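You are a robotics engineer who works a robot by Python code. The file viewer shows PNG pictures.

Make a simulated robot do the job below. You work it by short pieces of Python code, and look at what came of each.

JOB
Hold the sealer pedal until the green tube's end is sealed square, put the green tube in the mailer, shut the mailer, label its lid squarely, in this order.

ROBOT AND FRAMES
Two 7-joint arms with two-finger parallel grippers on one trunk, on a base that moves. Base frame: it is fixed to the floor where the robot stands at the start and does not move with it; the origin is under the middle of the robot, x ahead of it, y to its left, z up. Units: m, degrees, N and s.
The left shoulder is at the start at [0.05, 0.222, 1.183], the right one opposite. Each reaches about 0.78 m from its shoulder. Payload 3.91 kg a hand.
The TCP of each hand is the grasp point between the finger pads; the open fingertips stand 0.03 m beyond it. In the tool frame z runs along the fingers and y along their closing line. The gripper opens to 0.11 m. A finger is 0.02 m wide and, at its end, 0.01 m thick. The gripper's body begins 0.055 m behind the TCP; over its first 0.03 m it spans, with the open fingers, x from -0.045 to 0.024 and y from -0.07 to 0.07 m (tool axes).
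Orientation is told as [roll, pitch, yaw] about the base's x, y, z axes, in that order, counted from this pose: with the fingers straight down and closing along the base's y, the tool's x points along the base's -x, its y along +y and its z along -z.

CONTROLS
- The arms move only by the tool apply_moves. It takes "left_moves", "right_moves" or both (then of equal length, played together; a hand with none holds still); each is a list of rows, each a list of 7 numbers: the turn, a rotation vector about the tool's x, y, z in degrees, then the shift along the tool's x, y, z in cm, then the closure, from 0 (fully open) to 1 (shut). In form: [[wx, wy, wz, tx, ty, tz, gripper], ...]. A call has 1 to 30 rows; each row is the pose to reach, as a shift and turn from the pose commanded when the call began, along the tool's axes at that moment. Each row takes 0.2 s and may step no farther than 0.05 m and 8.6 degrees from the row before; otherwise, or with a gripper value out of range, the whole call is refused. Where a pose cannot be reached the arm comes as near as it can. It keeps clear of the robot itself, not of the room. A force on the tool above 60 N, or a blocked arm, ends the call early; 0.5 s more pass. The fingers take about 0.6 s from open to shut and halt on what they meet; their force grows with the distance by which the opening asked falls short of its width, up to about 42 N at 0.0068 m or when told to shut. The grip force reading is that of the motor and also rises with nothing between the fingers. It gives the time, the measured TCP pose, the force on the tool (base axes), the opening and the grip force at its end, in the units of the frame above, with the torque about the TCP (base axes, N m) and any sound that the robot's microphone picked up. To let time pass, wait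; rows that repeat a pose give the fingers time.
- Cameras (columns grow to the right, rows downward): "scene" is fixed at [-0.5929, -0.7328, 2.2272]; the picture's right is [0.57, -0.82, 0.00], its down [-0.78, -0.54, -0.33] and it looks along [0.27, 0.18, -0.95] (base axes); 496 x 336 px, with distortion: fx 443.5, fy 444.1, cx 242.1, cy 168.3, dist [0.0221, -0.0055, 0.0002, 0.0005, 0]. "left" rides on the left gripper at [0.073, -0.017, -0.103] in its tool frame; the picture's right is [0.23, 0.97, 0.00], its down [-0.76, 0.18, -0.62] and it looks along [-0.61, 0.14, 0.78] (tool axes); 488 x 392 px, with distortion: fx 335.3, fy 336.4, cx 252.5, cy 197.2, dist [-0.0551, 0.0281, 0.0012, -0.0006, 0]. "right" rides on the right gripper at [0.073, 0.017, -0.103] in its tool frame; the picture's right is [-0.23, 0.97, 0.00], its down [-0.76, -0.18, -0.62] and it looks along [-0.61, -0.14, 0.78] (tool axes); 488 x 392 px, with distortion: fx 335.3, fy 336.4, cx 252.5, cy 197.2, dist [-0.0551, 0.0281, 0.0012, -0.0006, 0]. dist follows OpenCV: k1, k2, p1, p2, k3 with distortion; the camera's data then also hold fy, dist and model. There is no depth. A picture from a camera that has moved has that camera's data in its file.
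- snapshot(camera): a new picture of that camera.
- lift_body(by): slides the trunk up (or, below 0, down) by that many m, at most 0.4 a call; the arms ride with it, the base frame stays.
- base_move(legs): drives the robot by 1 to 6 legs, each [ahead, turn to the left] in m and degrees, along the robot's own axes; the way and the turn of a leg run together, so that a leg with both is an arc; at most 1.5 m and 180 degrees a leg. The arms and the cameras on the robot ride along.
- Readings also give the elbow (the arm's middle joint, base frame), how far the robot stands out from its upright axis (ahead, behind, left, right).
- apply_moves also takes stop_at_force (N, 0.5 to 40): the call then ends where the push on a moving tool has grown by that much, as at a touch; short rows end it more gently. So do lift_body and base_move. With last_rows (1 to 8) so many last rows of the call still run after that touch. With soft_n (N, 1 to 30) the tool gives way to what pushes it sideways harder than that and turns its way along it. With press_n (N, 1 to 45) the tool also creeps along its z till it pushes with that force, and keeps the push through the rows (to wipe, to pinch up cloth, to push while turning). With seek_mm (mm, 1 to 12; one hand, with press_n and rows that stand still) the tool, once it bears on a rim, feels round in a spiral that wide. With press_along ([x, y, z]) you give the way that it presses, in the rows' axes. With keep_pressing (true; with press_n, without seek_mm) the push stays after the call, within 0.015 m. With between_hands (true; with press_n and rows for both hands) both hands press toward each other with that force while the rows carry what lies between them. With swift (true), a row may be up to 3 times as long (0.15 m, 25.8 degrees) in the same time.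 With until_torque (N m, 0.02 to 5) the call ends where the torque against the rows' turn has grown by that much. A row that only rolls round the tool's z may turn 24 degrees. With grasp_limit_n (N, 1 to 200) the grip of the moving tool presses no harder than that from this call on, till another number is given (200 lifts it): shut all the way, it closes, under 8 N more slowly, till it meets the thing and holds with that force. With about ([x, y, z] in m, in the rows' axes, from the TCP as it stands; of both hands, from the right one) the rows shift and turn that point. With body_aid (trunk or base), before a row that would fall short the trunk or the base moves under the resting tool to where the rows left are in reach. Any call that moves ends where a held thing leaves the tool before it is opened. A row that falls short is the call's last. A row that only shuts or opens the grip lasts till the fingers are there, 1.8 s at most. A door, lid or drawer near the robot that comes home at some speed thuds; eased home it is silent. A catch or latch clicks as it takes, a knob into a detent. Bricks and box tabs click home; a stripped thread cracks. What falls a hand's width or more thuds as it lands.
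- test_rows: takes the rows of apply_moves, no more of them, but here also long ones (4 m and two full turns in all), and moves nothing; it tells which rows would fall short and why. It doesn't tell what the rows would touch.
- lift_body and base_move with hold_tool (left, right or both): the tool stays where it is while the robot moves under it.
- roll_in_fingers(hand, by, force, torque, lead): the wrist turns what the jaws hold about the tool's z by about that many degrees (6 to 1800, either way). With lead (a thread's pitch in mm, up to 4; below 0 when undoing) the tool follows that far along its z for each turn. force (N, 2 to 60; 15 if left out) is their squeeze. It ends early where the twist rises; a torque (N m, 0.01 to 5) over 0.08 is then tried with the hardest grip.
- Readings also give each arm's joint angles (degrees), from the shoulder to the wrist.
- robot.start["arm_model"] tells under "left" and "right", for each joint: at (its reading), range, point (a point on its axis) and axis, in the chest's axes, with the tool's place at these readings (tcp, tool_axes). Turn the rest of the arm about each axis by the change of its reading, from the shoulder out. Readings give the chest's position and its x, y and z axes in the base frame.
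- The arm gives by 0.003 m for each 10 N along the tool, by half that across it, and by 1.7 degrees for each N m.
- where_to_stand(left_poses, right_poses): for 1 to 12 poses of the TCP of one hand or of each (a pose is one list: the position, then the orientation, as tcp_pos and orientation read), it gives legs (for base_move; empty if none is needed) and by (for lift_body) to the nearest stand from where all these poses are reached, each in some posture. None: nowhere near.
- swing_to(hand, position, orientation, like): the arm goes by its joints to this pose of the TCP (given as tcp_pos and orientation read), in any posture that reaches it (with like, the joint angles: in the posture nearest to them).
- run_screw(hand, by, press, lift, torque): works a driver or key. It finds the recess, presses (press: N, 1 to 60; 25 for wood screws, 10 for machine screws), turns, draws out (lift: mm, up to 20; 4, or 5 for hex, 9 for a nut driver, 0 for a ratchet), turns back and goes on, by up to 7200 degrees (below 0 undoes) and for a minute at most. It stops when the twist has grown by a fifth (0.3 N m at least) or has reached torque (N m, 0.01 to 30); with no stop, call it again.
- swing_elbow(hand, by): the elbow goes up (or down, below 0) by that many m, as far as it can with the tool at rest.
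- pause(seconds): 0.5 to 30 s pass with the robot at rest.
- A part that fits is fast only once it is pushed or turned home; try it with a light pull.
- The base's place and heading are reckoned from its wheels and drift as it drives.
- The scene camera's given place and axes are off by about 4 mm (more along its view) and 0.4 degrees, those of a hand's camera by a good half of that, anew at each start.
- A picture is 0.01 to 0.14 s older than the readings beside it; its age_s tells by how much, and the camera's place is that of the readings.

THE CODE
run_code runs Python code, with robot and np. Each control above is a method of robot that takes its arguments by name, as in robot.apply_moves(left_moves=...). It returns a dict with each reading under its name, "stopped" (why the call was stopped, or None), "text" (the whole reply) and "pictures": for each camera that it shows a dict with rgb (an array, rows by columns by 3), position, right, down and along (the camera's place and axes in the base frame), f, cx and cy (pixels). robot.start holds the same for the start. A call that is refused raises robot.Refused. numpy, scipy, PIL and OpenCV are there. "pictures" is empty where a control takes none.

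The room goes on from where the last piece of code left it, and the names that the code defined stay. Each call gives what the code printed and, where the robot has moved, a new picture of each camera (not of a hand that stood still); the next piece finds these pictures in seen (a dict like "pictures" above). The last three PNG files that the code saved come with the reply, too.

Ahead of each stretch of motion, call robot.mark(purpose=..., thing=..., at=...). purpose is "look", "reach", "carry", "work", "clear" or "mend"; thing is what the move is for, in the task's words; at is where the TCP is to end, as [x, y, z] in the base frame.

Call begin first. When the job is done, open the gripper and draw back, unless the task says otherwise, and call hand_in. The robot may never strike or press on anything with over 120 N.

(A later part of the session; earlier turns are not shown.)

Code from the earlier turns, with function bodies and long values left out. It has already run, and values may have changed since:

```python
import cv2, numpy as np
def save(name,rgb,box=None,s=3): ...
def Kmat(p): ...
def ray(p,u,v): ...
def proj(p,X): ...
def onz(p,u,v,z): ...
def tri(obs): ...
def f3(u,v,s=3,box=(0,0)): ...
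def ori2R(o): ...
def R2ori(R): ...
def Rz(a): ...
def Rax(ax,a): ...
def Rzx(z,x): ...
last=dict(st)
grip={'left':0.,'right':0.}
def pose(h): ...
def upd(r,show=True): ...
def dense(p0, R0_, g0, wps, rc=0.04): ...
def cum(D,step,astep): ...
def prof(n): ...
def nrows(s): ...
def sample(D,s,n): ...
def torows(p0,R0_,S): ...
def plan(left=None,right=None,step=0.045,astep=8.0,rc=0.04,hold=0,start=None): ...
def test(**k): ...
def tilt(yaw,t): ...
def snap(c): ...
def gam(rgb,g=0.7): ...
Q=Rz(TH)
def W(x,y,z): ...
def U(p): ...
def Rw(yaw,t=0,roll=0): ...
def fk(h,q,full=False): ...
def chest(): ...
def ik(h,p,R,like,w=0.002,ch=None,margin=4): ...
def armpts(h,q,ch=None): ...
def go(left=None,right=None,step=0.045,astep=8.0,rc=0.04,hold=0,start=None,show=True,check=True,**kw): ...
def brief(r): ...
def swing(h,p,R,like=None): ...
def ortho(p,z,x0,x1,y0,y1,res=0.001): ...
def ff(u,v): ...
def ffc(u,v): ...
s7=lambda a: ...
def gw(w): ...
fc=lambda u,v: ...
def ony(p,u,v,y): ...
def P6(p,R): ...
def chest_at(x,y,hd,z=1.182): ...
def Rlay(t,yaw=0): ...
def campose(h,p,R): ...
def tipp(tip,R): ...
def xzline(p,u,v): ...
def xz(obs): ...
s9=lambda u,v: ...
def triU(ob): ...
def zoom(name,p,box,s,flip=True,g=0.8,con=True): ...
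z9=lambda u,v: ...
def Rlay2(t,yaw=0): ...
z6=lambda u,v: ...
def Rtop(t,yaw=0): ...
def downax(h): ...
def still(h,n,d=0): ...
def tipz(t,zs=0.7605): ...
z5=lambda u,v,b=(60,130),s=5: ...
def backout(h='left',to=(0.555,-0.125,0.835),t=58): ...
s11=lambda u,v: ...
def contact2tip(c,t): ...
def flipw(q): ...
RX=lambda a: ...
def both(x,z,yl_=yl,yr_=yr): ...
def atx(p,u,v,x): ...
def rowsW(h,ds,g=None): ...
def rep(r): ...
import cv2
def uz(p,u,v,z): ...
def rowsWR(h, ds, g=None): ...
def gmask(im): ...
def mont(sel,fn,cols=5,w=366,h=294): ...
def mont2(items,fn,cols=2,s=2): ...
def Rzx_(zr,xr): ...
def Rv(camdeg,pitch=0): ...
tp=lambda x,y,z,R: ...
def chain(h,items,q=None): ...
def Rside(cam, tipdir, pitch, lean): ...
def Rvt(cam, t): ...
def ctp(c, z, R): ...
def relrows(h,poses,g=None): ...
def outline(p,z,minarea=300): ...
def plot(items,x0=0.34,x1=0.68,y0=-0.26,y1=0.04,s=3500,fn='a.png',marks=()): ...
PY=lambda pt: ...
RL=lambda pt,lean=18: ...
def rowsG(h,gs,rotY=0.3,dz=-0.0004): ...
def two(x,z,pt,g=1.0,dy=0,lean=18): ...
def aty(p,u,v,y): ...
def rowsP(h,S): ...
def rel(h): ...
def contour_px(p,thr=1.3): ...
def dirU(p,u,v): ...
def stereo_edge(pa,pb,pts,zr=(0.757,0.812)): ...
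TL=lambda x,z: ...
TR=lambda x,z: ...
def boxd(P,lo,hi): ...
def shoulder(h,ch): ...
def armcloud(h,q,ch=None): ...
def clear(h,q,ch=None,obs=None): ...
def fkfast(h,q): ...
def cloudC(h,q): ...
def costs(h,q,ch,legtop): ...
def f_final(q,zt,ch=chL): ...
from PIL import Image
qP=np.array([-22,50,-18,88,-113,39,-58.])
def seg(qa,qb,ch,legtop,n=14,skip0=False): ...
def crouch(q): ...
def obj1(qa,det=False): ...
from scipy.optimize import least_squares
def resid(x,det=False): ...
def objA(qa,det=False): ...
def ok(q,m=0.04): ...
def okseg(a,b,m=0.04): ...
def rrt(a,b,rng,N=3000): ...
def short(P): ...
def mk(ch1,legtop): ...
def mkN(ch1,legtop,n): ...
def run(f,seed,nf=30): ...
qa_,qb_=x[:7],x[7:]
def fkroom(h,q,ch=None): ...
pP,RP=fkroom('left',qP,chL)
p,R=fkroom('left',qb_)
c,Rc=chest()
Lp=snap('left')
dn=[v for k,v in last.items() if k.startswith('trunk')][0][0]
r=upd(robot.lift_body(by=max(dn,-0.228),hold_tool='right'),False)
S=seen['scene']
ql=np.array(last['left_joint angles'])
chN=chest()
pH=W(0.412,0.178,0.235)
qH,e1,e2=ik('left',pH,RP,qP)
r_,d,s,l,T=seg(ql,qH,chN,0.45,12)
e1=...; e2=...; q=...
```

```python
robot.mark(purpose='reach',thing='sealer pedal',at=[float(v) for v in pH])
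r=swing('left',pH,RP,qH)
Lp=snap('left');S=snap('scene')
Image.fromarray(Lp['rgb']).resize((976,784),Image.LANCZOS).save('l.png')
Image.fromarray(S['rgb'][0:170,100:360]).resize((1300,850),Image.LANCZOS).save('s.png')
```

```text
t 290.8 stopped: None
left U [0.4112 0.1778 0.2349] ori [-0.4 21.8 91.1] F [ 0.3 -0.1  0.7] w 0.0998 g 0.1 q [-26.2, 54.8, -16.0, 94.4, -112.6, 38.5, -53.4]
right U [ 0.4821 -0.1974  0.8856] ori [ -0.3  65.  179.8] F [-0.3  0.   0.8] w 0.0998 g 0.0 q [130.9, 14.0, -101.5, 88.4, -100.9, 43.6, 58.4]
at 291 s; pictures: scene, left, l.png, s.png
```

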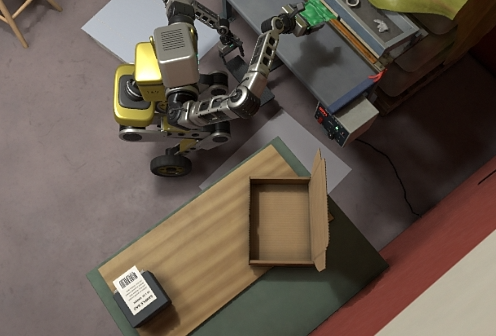

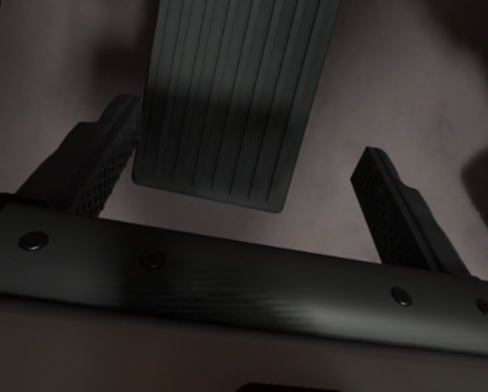

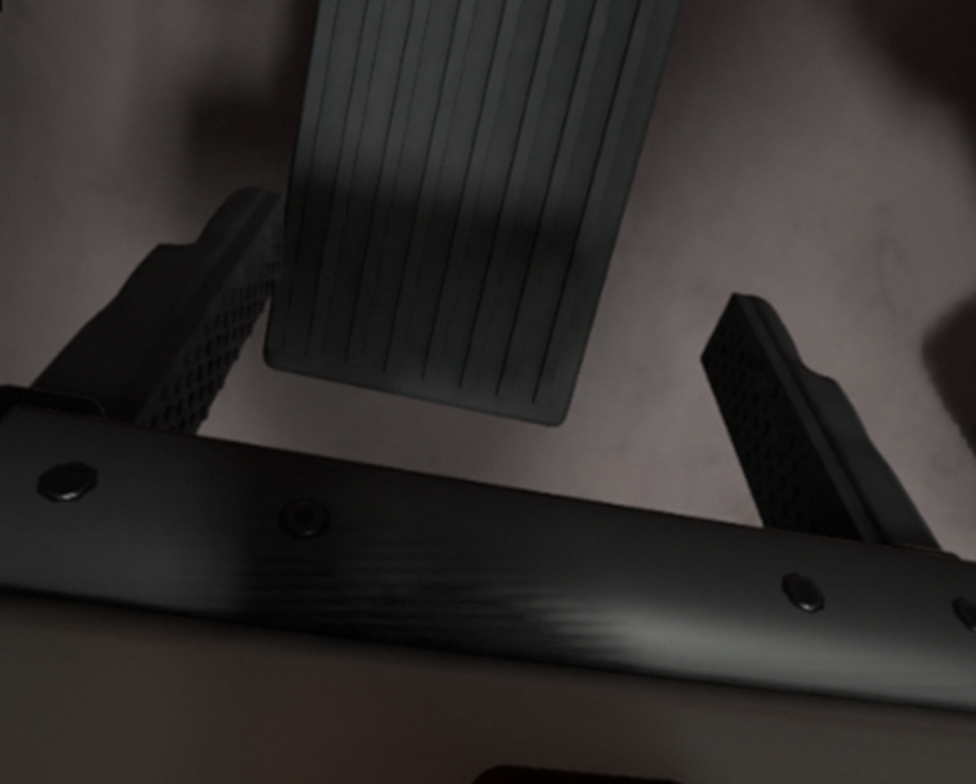

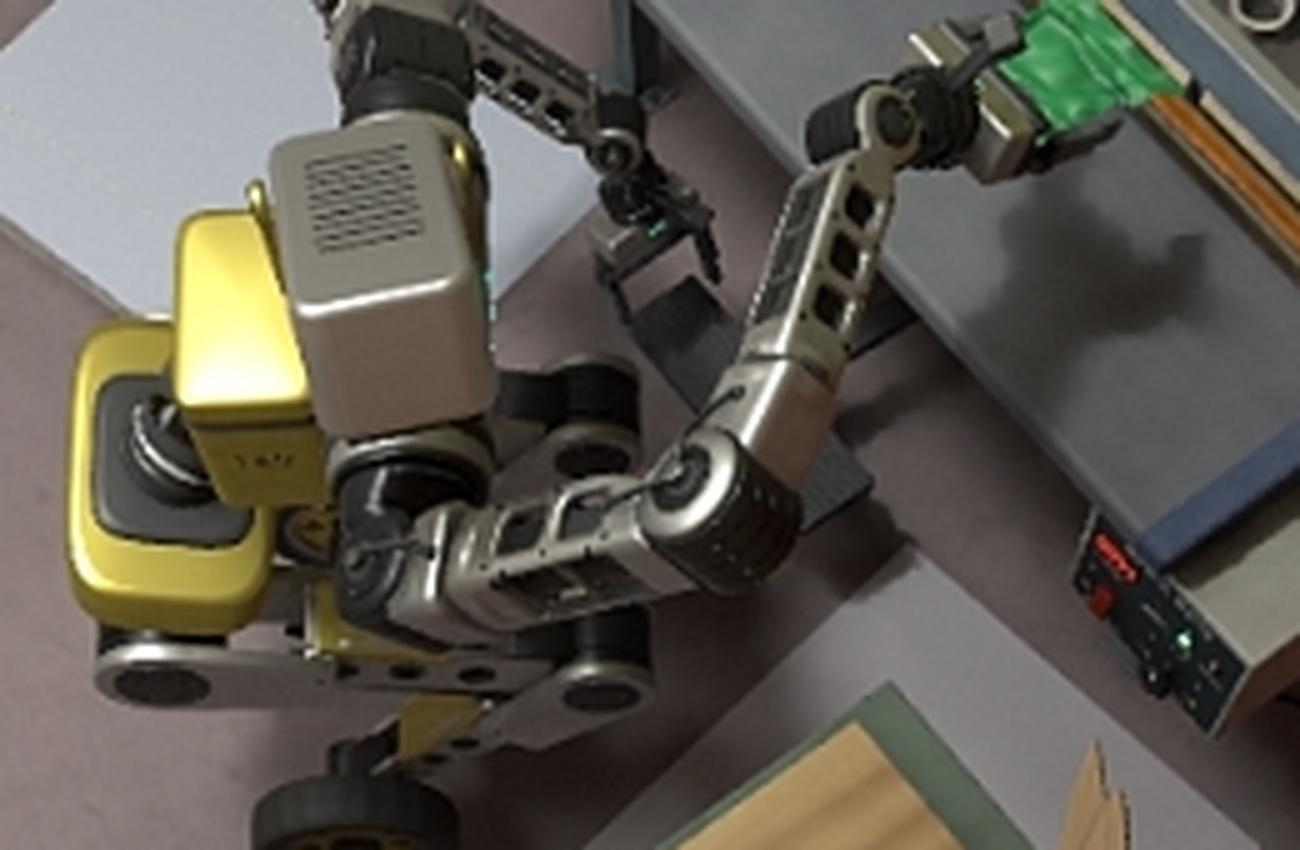

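```python
for (u,v),(us,vs) in [((131,184),(100+692/5,273/5)),((283,214),(100+620/5,324/5))]:
    print(uz(Lp,u,v,0.148).round(3),uz(S,us,vs,0.148).round(3),triU([(Lp,u,v),(S,us,vs)]))
print(uz(Lp,159,0,0.148),uz(Lp,340,0,0.148))
print(S.keys(),S.get('age_s'))
Sb4=S;Rb4=snap('right')
Image.fromarray(S['rgb'][95:150,305:360]).resize((880,880),Image.BICUBIC).save('c.png')
```

```text
[0.475 0.216 0.148] [0.478 0.218 0.148] (array([0.4721, 0.2109, 0.1615]), 0.0006)
[0.374 0.215 0.148] [0.378 0.214 0.148] (array([0.3757, 0.2125, 0.154 ]), 0.001)
[0.4743 0.1075 0.148 ] [0.3746 0.0817 0.148 ]
dict_keys(['position', 'right', 'down', 'along', 'f', 'cx', 'cy', 'fy', 'dist', 'model', 'age_s', 'rgb']) 0.048
at 291 s; pictures: c.png
```

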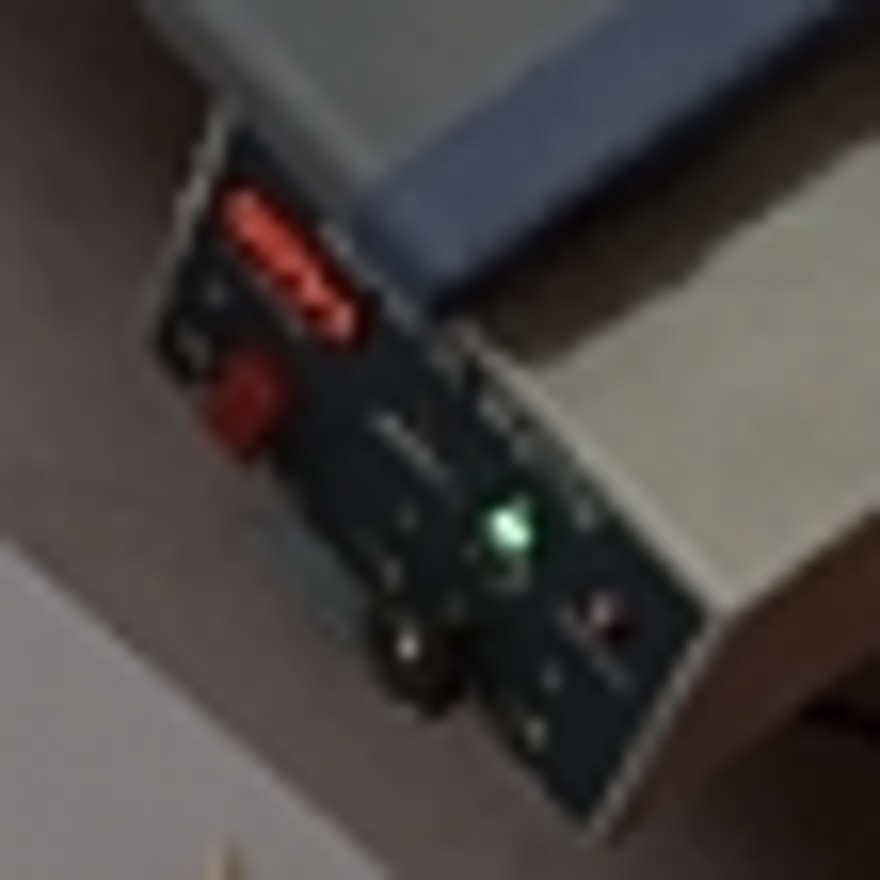

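```python
p,R=pose('left');tip=U(p+0.03*R[:,2]);print(tip)
way=[(0.413,0.166,0.200,0.35),(0.415,0.165,0.192,0.7),(0.416,0.165,0.184,1.0),(0.417,0.165,0.175,1.0),(0.417,0.165,0.166,1.0)]+[(0.417,0.165,z,1.0) for z in (0.158,0.150,0.142,0.134,0.127)]
rows=rowsP('left',[(W(x,y,z)-0.03*R[:,2],R,g) for x,y,z,g in way])
print(robot.test_rows(left_moves=rows)['text'])
robot.mark(purpose='work',thing='sealer pedal',at=[float(v) for v in W(0.417,0.165,0.127)-0.03*R[:,2]])
r=robot.apply_moves(left_moves=rows);grip['left']=1.0;rep(r);brief(r)
Rp=snap('right');Lp=snap('left');S=snap('scene')
Image.fromarray(np.hstack([Rb4['rgb'],Rp['rgb']])).resize((1464,588),Image.LANCZOS).save('r.png')
```

```text
[0.4116 0.1667 0.207 ]
every row is in reach
left tip [0.4142 0.1662 0.1354] F [-13.    3.8  35.9] T [0.04 0.27 0.05] w 0.0
right tip [ 0.5089 -0.1987  0.8734] F [ 0.  -0.1  0.4] T [-0.02 -0.01  0.  ] w 0.0998
t 293.2 None
t 293.2 stopped: None
left U [0.4142 0.1774 0.1632] ori [ 0.5 21.9 91.2] F [-13.    3.8  35.9] w 0.0 g 32.3 q [-15.3, 44.5, -22.7, 74.8, -107.2, 36.9, -69.2]
right U [ 0.4817 -0.1988  0.886 ] ori [ -0.5  65.1 179.6] F [ 0.  -0.1  0.4] w 0.0998 g 0.0 q [130.9, 14.1, -101.5, 88.5, -101.1, 43.5, 58.5]
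at 293 s; pictures: scene, left, r.png
```

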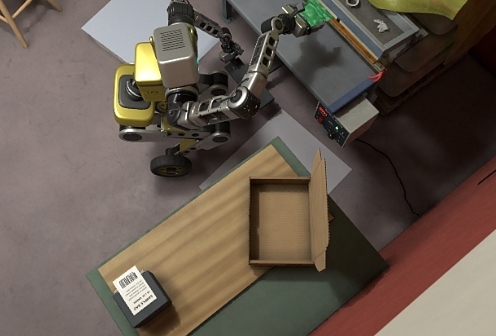

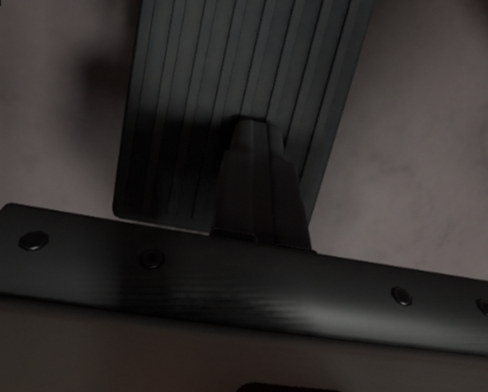

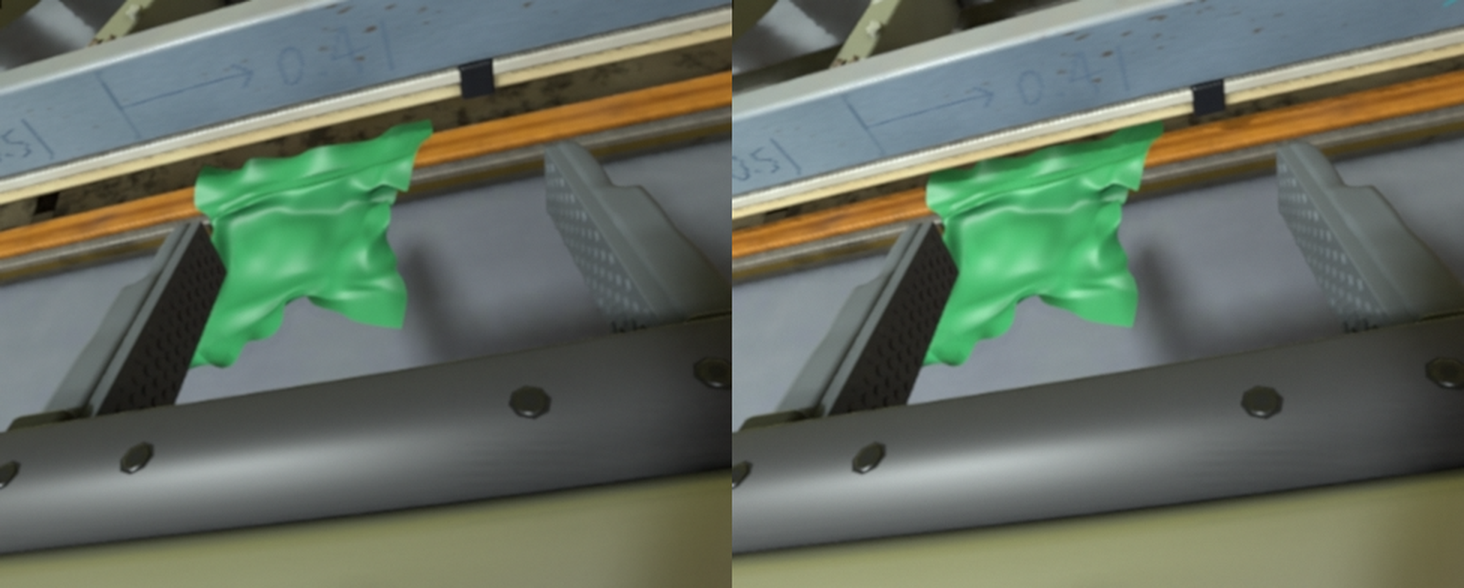

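```python
def led(S): 
    a=S['rgb'].astype(int);return a[127:130,335:339].max((0,1)).tolist(),a[132:136,341:345].max((0,1)).tolist()
print(led(Sb4))
r=robot.apply_moves(left_moves=rowsW('left',[(-0.002,0,-0.006),(-0.004,0,-0.012),(-0.006,0,-0.018)]));rep(r)
print([l for l in r['text'].split('\n') if 'sound' in l or 'heard' in l])
Rp2=snap('right');S=snap('scene');print(led(S))
Image.fromarray(np.hstack([Rp['rgb'],Rp2['rgb']])).resize((1464,588),Image.LANCZOS).save('r.png')
def jawz(p,u,v):
    o=U(p['position']);d=dirU(p,u,v);return (o+d*(0.606-o[0])/d[0]).round(4)
```

```text
([213, 252, 227], [103, 94, 95])
left tip [0.4135 0.165  0.1228] F [-8.9  3.  38.1] T [-0.03  0.03 -0.02] w 0.0
right tip [ 0.5089 -0.1985  0.8738] F [-0.4  0.1 -0.5] T [ 0.02 -0.    0.  ] w 0.0998
t 294.1 None
[]
([213, 251, 226], [103, 93, 93])
at 294 s; pictures: scene, left, r.png
```

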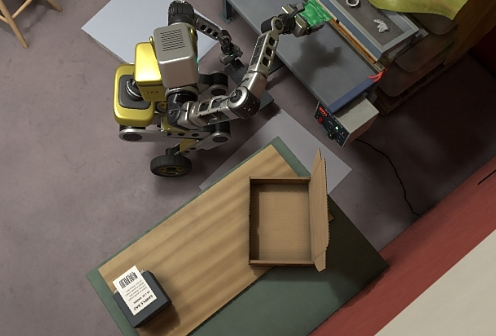

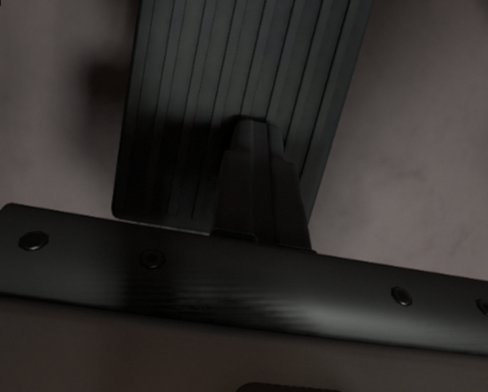

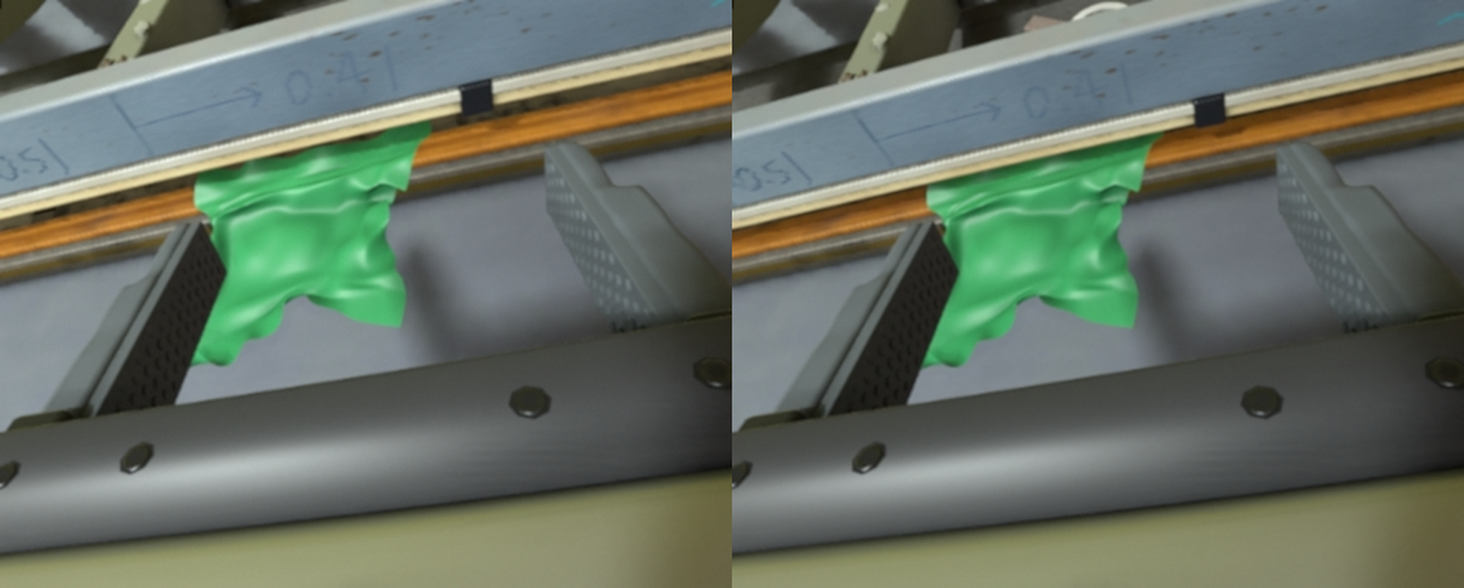

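```python
ims=[p['rgb'][25:105,270:350] for p in (Rb4,Rp,Rp2)]
Image.fromarray(np.hstack(ims)).resize((1440,480),Image.BICUBIC).save('c.png')
for p in (Rb4,Rp,Rp2):
    g=p['rgb'].astype(float).mean(2)[35:95,305:332];m=(g<55)
    import scipy.ndimage as ndi
    print(jawz(p,318,35+np.argmax(p['rgb'].astype(float).mean(2)[35:95,335])))
print(last['text'])
```

```text
[ 0.606  -0.2437  0.8388]
[ 0.606  -0.2429  0.8249]
[ 0.606  -0.2426  0.8173]
clock: 294.1
left_tcp_pos: [0.4474, 0.0416, 0.1506]
left_orientation: [-0.2, 22.2, 73.1]
left_ft_force: [-7.6, 5.6, 38.1]
left_torque: [-0.02, 0.04, -0.02]
left_gripper_width: 0.0
left_grasp_force: 32.2
left_joint angles: [-13.9, 42.2, -23.4, 70.6, -106.0, 35.3, -73.1]
left_elbow: [0.3478, 0.2693, 0.5358]
right_tcp_pos: [0.3979, -0.3364, 0.8864]
right_orientation: [-0.5, 65.1, 161.9]
right_ft_force: [-0.4, 0.2, -0.5]
right_torque: [0.02, -0.01, 0.0]
right_gripper_width: 0.0998
right_grasp_force: 0.0
right_joint angles: [130.9, 14.1, -101.5, 88.5, -101.0, 43.6, 58.5]
right_elbow: [-0.0424, -0.3601, 0.9504]
left joints allow a turn about the tool's z of: [100.0, -200.0]
trunk travel left (down, up): [0.0, 0.482]
robot x, y, heading: [0.0097, 0.028, -52.2]
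stands out: [0.584, 0.293, 0.485, 0.338]
chest position: [0.0072, 0.026, 0.7575]
chest axes: [[0.6103, -0.7922, 0.0014], [0.7922, 0.6103, 0.0022], [-0.0026, -0.0002, 1.0]]
at 294 s; pictures: c.png
```

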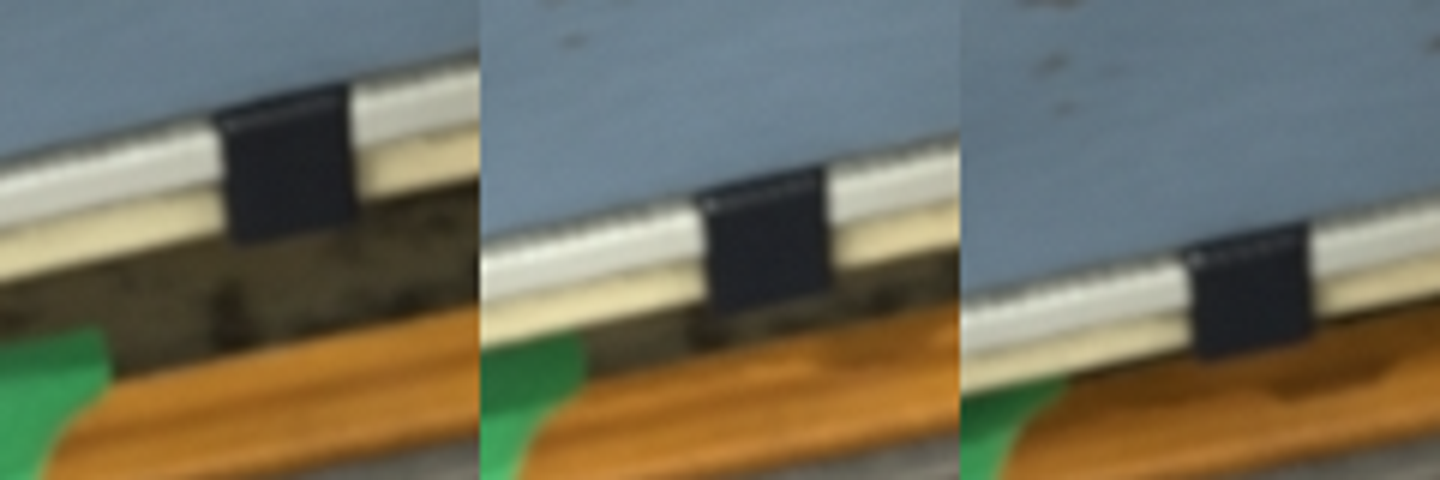

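```python
skip=('clock','left_','right_','chest','trunk travel','robot x','stands out','left joints allow','right joints allow')
log=[]
def mon(r):
    upd(r,False);p,R=pose('left');S=snap('scene');F=U(np.array(r['left_ft_force']))
    log.append((r['clock'],S));print(r['clock'],'tipz',round(float((p+0.03*R[:,2])[2]),4),'F',F.round(1),led(S),r['stopped'],[l for l in r['text'].split('\n') if not l.startswith(skip)]);return F,S
F,S=mon(robot.apply_moves(left_moves=rowsW('left',[(-0.0015,0,-0.007),(-0.003,0,-0.014),(-0.004,0,-0.020),(-0.005,0,-0.025)])))
for k in range(6):
    if np.linalg.norm(F)>48.5: break
    F,S=mon(robot.apply_moves(left_moves=rowsW('left',[(-0.0005,0,-0.004)])))
Rp3=snap('right')
for k in range(8):
    F,S=mon(robot.pause(seconds=0.5))
Image.fromarray(Rp3['rgb']).resize((976,784),Image.LANCZOS).save('r.png')
Image.fromarray(np.hstack([s['rgb'][100:148,312:352] for t,s in log])).resize((len(log)*120,144),Image.BICUBIC).save('c.png')
```

```text
295.2 tipz 0.0972 F [-5.2  3.5 41.9] ([214, 252, 227], [105, 94, 94]) None ['heard: click']
295.7 tipz 0.0937 F [-5.1  2.5 41.4] ([212, 250, 226], [104, 94, 94]) None []
296.2 tipz 0.0903 F [-3.3  3.7 42.6] ([214, 252, 227], [103, 94, 94]) None []
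296.7 tipz 0.0876 F [-2.   2.2 43. ] ([215, 252, 227], [105, 95, 95]) None []
297.4 tipz 0.0827 F [-1.2  1.6 43.9] ([213, 250, 227], [225, 150, 142]) None []
297.9 tipz 0.0791 F [-1.1  3.8 45.7] ([213, 250, 227], [227, 150, 142]) None []
298.4 tipz 0.0788 F [-5.8  4.  56. ] ([214, 251, 227], [225, 148, 141]) None []
298.9 tipz 0.0788 F [-4.7  3.9 57. ] ([214, 253, 227], [104, 95, 94]) None []
299.4 tipz 0.0788 F [-5.   4.1 56.5] ([212, 251, 225], [106, 96, 97]) None []
299.9 tipz 0.0788 F [-4.3  3.3 56.7] ([213, 252, 226], [104, 94, 94]) None []
300.4 tipz 0.0788 F [-4.4  3.9 56. ] ([214, 252, 227], [103, 93, 94]) None []
301.0 tipz 0.0788 F [-4.8  4.  56.5] ([213, 250, 226], [104, 94, 95]) None []
301.5 tipz 0.0788 F [-3.7  3.9 56.7] ([213, 250, 226], [105, 95, 94]) None []
302.0 tipz 0.0788 F [-4.3  3.6 56. ] ([213, 252, 228], [104, 94, 94]) None []
302.5 tipz 0.0788 F [-4.9  2.9 56.2] ([212, 251, 226], [104, 95, 95]) None []
at 302 s; pictures: scene, left, r.png, c.png
```

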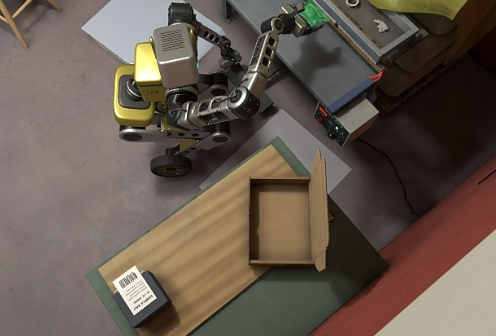

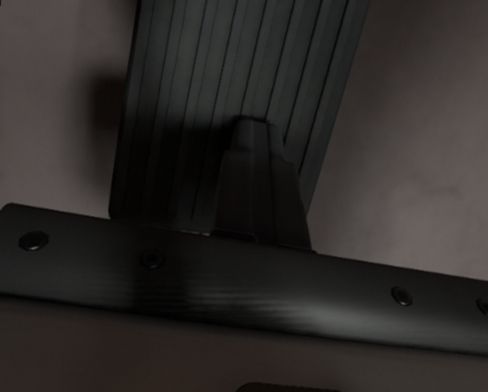

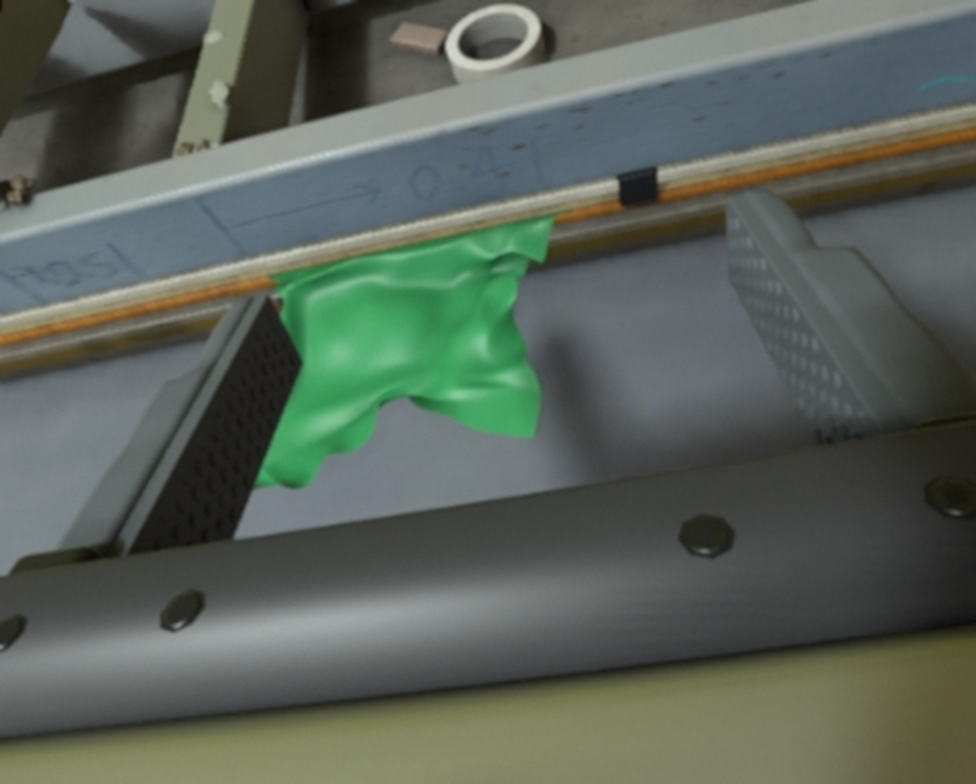

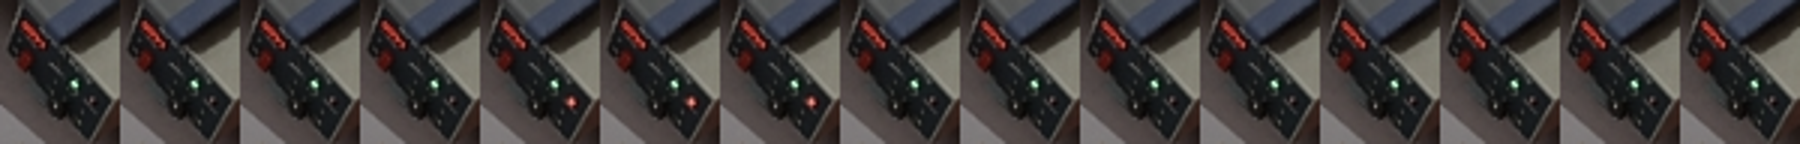

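```python
ref=Sb4['rgb'][104:120,316:330,0].astype(float)
print([ (t,int(np.abs(s['rgb'][104:120,316:330,0]-ref).max())) for t,s in log])
Image.fromarray(np.hstack([s['rgb'][102:122,314:332] for s in (Sb4,log[3][1],log[7][1],log[-1][1])])).resize((1440,400),Image.BICUBIC).save('c.png')
```

```text
[(295.2, 3), (295.7, 3), (296.2, 3), (296.7, 3), (297.4, 32), (297.9, 32), (298.4, 33), (298.9, 31), (299.4, 31), (299.9, 32), (300.4, 30), (301.0, 31), (301.5, 32), (302.0, 31), (302.5, 30)]
at 302 s; pictures: c.png
```

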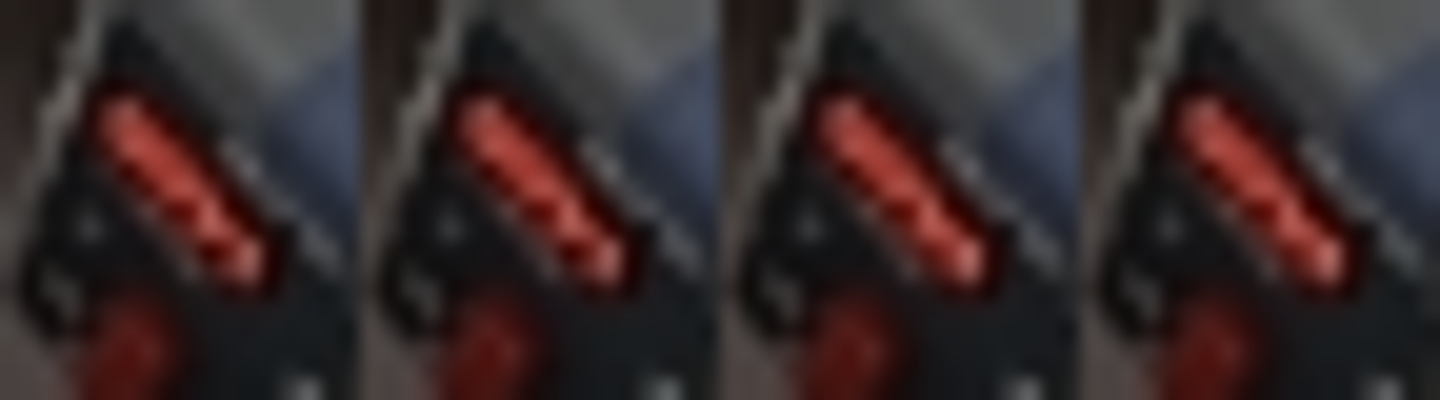

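```python
mon(robot.pause(seconds=1.5))
p,R=pose('left');print(U(p))
robot.mark(purpose='clear',thing='sealer pedal',at=[float(v) for v in pH])
ds=[(0.0005,0,0.008),(0.001,0,0.018),(0.002,0,0.03),(0.003,0,0.043),(0.004,0,0.056),(0.005,0,0.068),(0.006,0,0.079),(0.006,0,0.089),(0.006,0,0.10),(0.006,0,0.118),(0.005,0,0.14)]
mon(robot.apply_moves(left_moves=rowsW('left',ds)))
Rp4=snap('right')
Image.fromarray(Rp4['rgb'][60:260,100:320]).resize((1100,1000),Image.BICUBIC).save('r.png')
Image.fromarray(Rb4['rgb'][60:260,100:320]).resize((1100,1000),Image.BICUBIC).save('r0.png')
```

```text
304.0 tipz 0.0788 F [-4.2  4.1 56. ] ([212, 251, 226], [104, 95, 95]) None []
[0.4125 0.177  0.1065]
306.7 tipz 0.2014 F [ 0.6 -0.4 -0.8] ([213, 250, 225], [105, 95, 96]) None []
at 307 s; pictures: scene, left, r.png, r0.png
```

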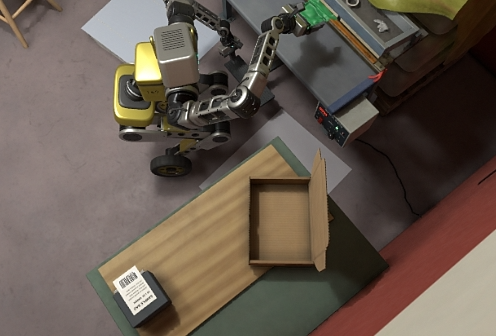

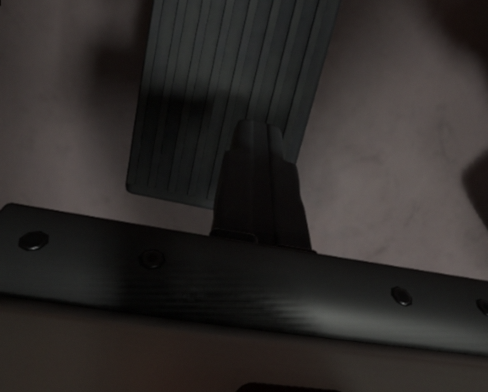

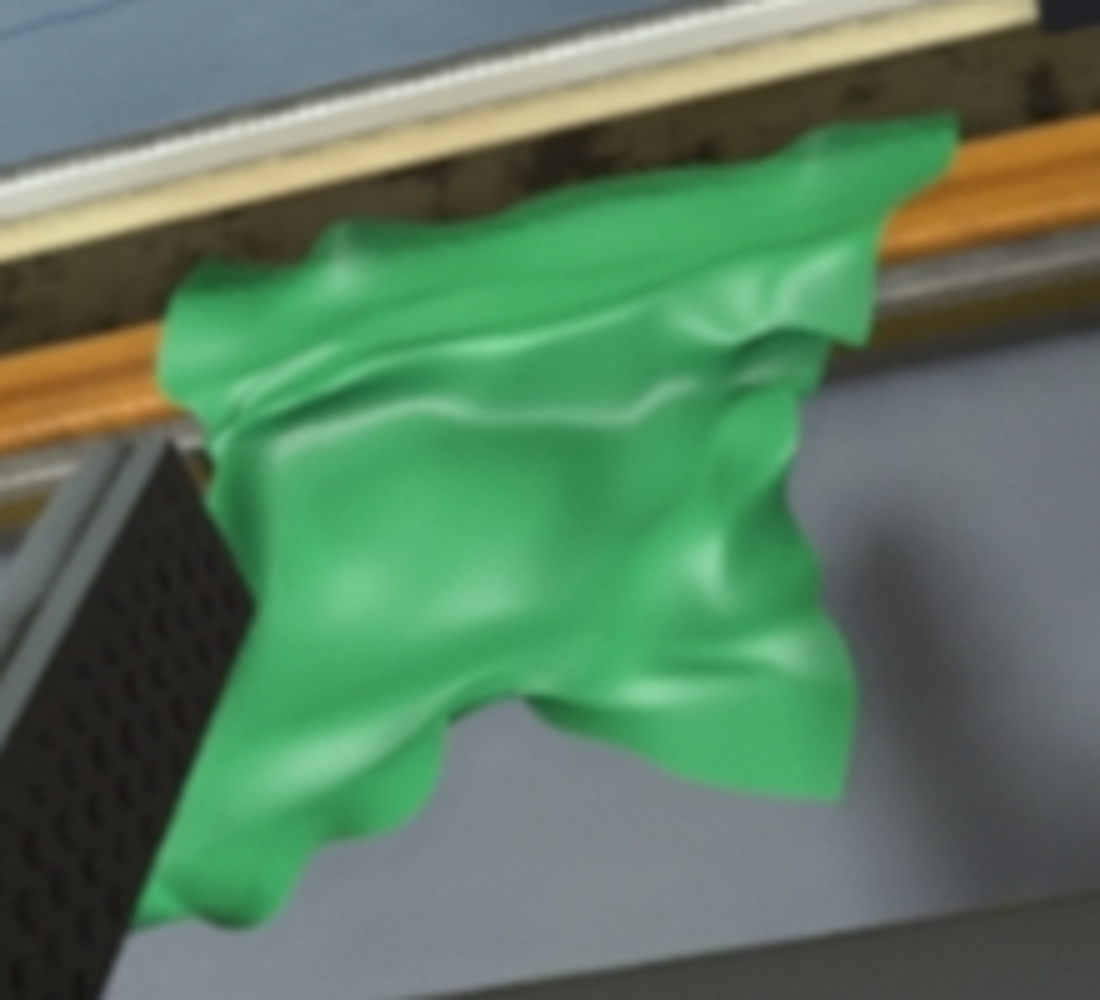

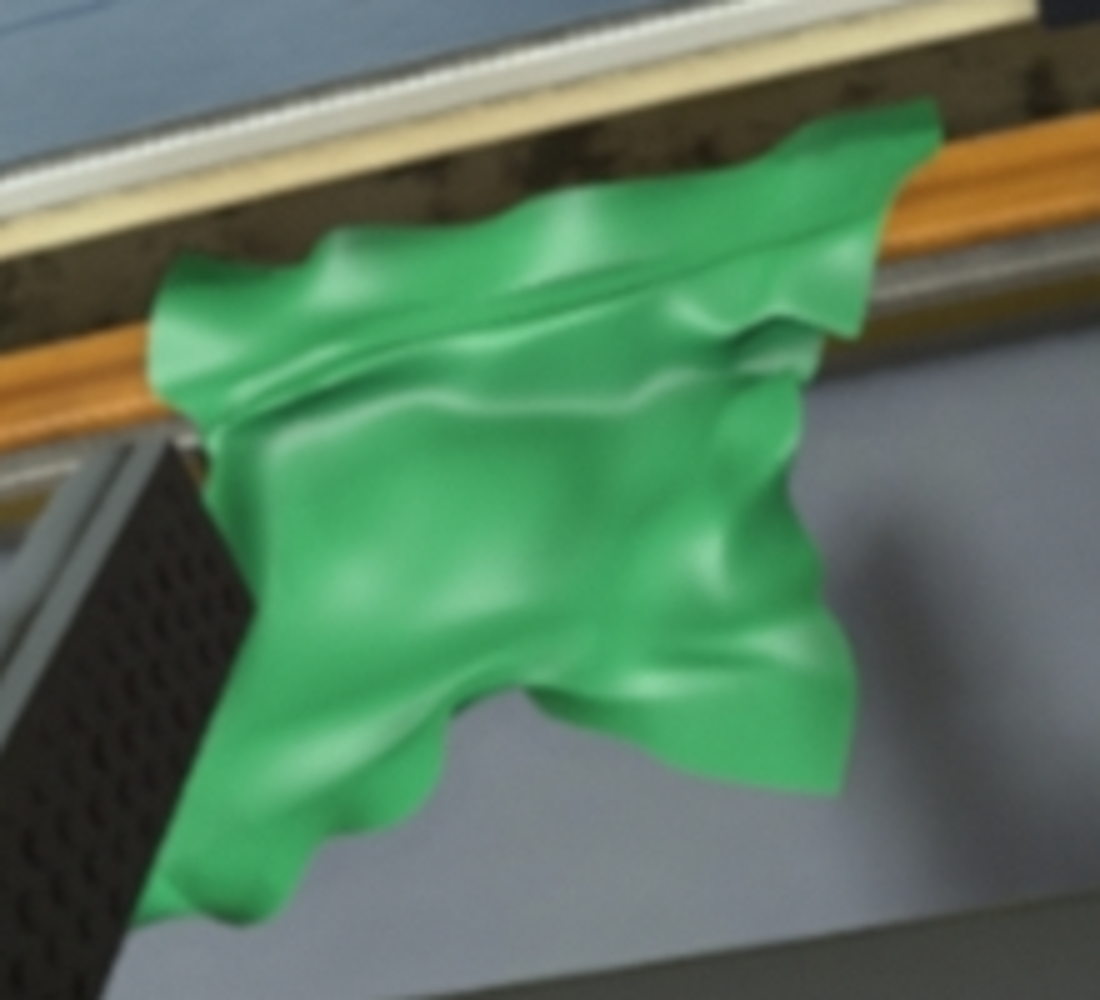

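```python
def avg(cam,n=6):
    ps=[snap(cam) for _ in range(n)];return np.mean([p['rgb'].astype(float) for p in ps],0),ps[-1]
A,Rp5=avg('right')
def enh(a):
    c=a[70:170,120:300];g=c[...,1];o=np.clip((g-130)*4,0,255);return np.dstack([o,o,o]).astype(np.uint8)
Image.fromarray(np.vstack([enh(Rb4['rgb'].astype(float)),enh(A)])).resize((1080,1200),Image.BICUBIC).save('c.png')
```

```text
at 307 s; pictures: c.png
```

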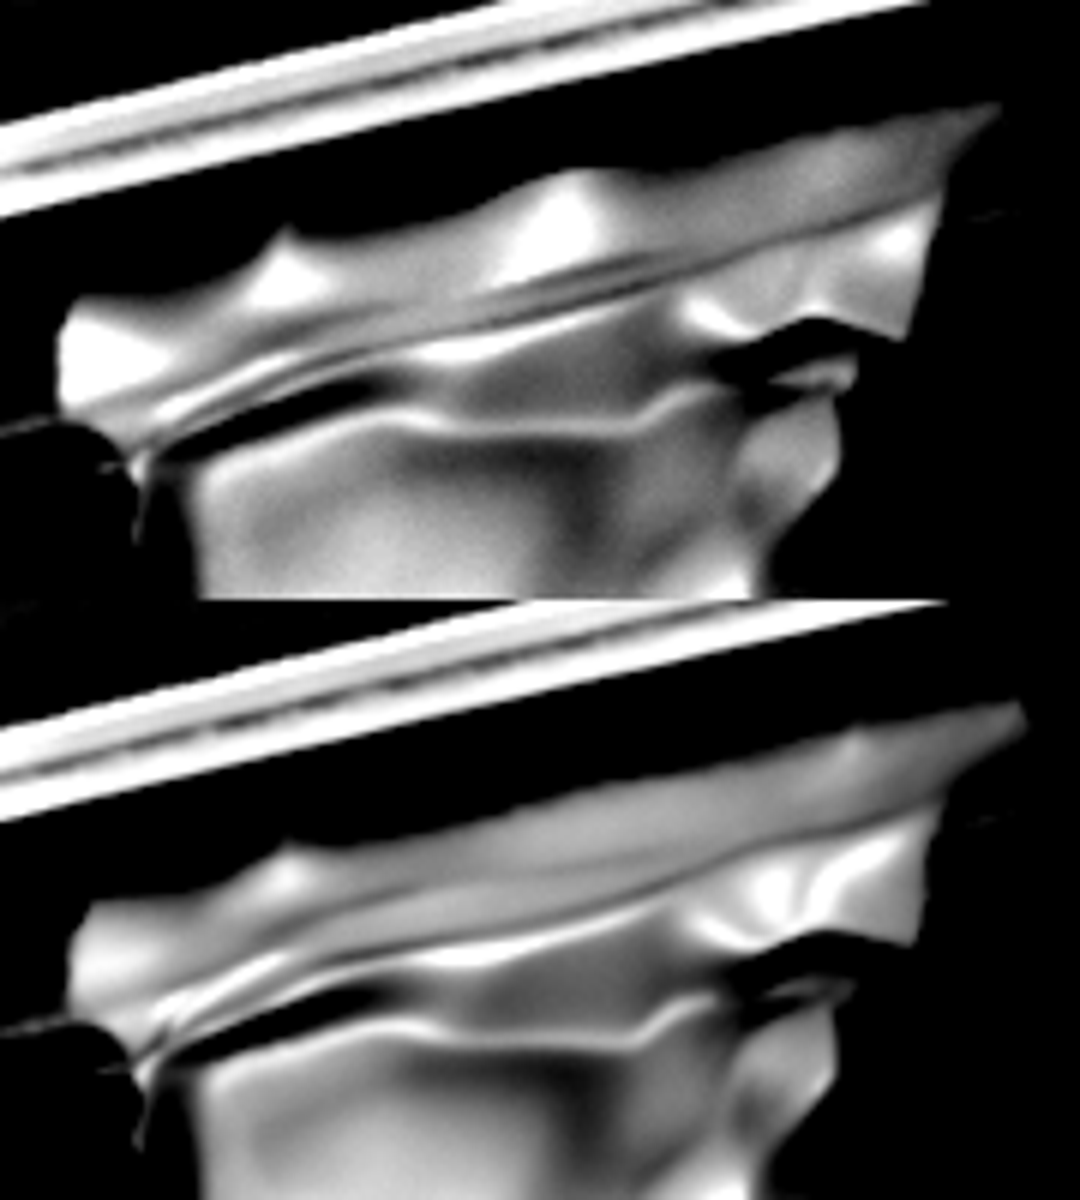

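```python
Pm=dict(Rp5);Pm['rgb']=A.astype(np.uint8)
o=ortho(Pm,0.780,0.50,0.68,-0.27,-0.03,0.0002)
o=np.ascontiguousarray(np.rot90(o,1))
for x in (0.607,0.617,0.628):
    v=int((0.68-x)/0.0002);cv2.line(o,(0,v),(150,v),(255,0,0),1);cv2.line(o,(1050,v),(1200,v),(255,0,0),1)
Image.fromarray(o).save('o.png')
S=snap('scene');Image.fromarray(S['rgb'][0:50,285:360]).resize((1200,800),Image.BICUBIC).save('s.png')
```

```text
at 307 s; pictures: o.png, s.png
```

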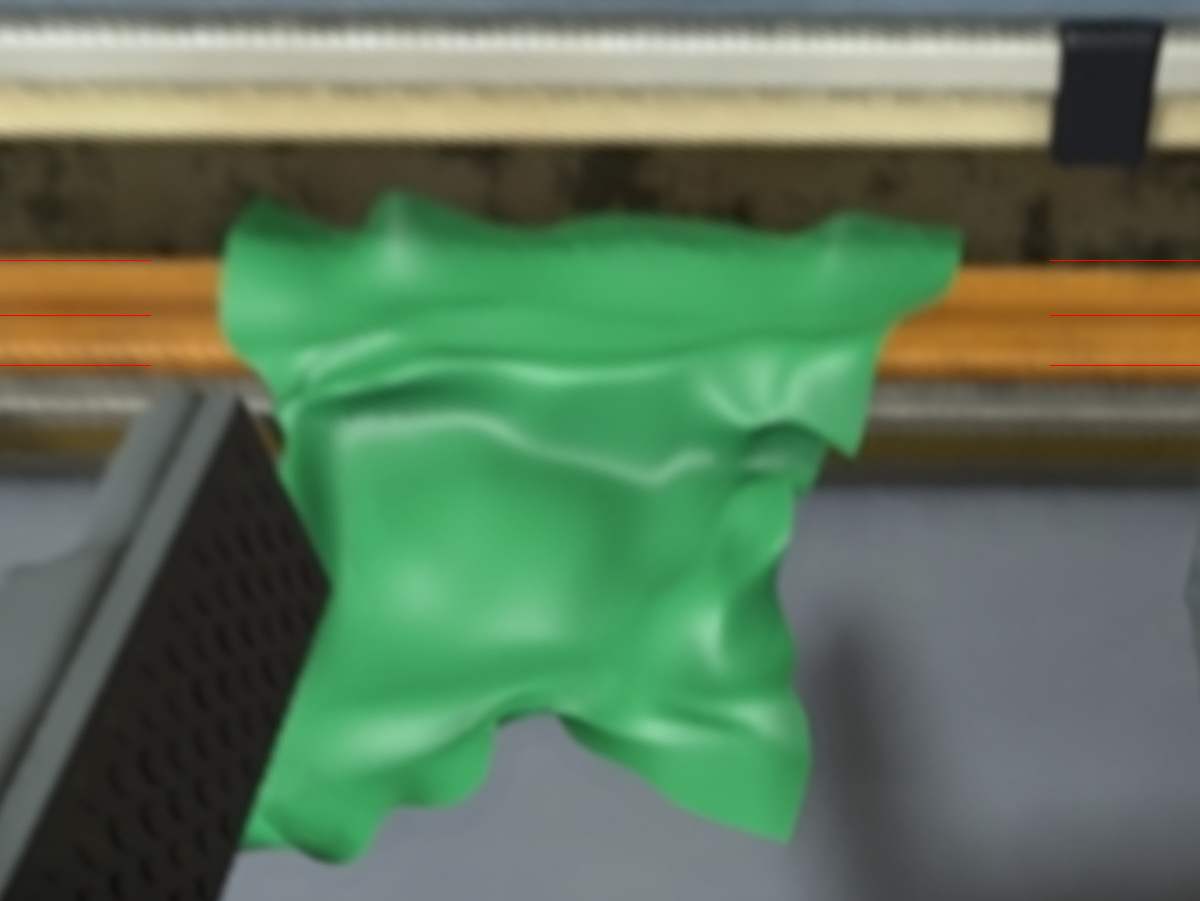

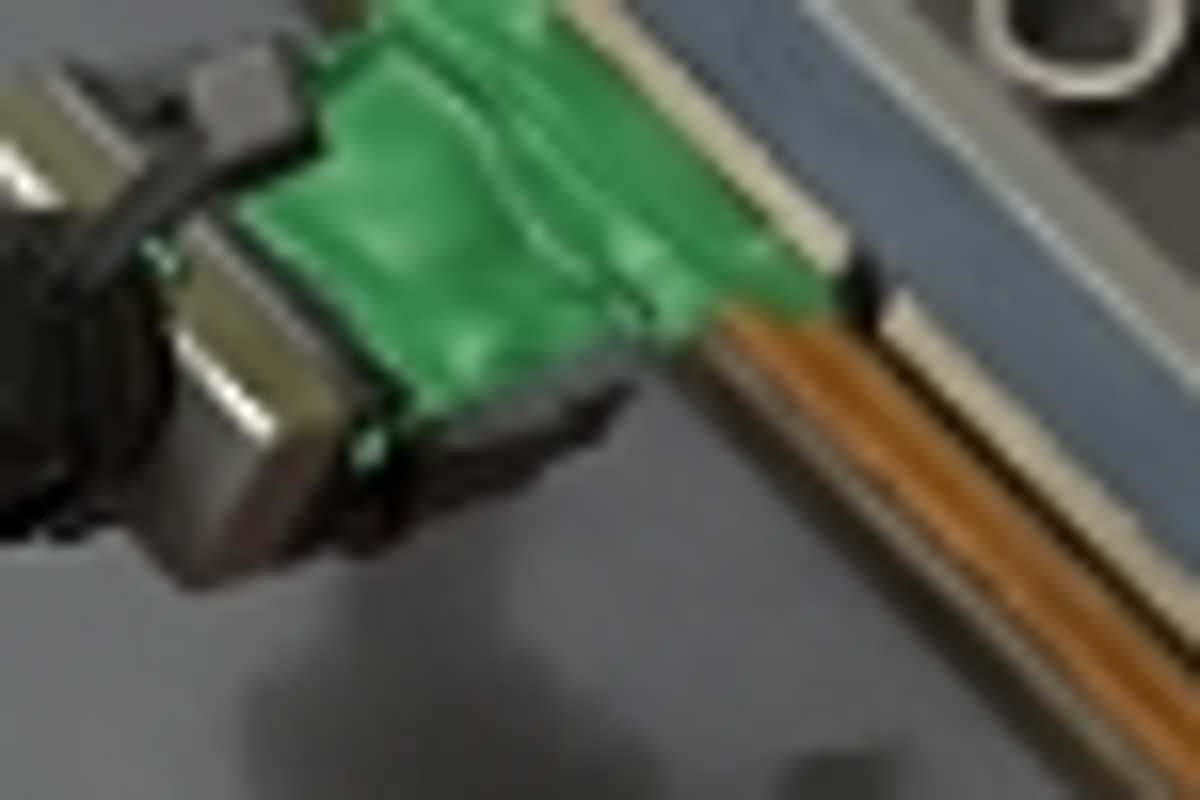

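```python
for p in (Rb4,Rp,Rp2,Rp3,Rp4):
    g=p['rgb'].astype(float).mean(2);v=35+np.argmax(g[35:100,335]);print(v,jawz(p,335,v))
def flow(a,b,box):
    x0,y0,x1,y1=box;A_=cv2.cvtColor(a['rgb'],cv2.COLOR_RGB2GRAY).astype(np.float32);B_=cv2.cvtColor(b['rgb'],cv2.COLOR_RGB2GRAY).astype(np.float32)
    def f(d):
        yy,xx=np.mgrid[y0:y1,x0:x1].astype(np.float32);return (ndi.map_coordinates(B_,[yy+d[1],xx+d[0]],order=3)-A_[y0:y1,x0:x1]).ravel()
    return least_squares(f,[0.01,0.01],diff_step=None).x
for t,s in log: print(t,flow(log[10][1],s,(344,4,360,19)).round(2))
Image.fromarray(np.vstack([np.hstack([s['rgb'][0:60,325:395] for t,s in log[i:i+4]]) for i in (0,4)])).resize((1400,600),Image.BICUBIC).save('c.png')
```

```text
41 [ 0.606  -0.2547  0.8357]
55 [ 0.606  -0.2547  0.8215]
64 [ 0.606  -0.2547  0.8138]
85 [ 0.606  -0.2562  0.7931]
42 [ 0.606  -0.2545  0.8353]
295.2 [ 0.45 -0.13]
295.7 [ 0.42 -0.11]
296.2 [ 0.39 -0.1 ]
296.7 [ 0.27 -0.07]
297.4 [ 0.17 -0.05]
297.9 [ 0.03 -0.01]
298.4 [0. 0.]
298.9 [0. 0.]
299.4 [-0.  0.]
299.9 [-0.  0.]
300.4 [0. 0.]
301.0 [ 0. -0.]
301.5 [ 0. -0.]
302.0 [ 0. -0.]
302.5 [ 0. -0.]
304.0 [ 0. -0.]
306.7 [ 0.18 -0.06]
at 307 s; pictures: c.png
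```

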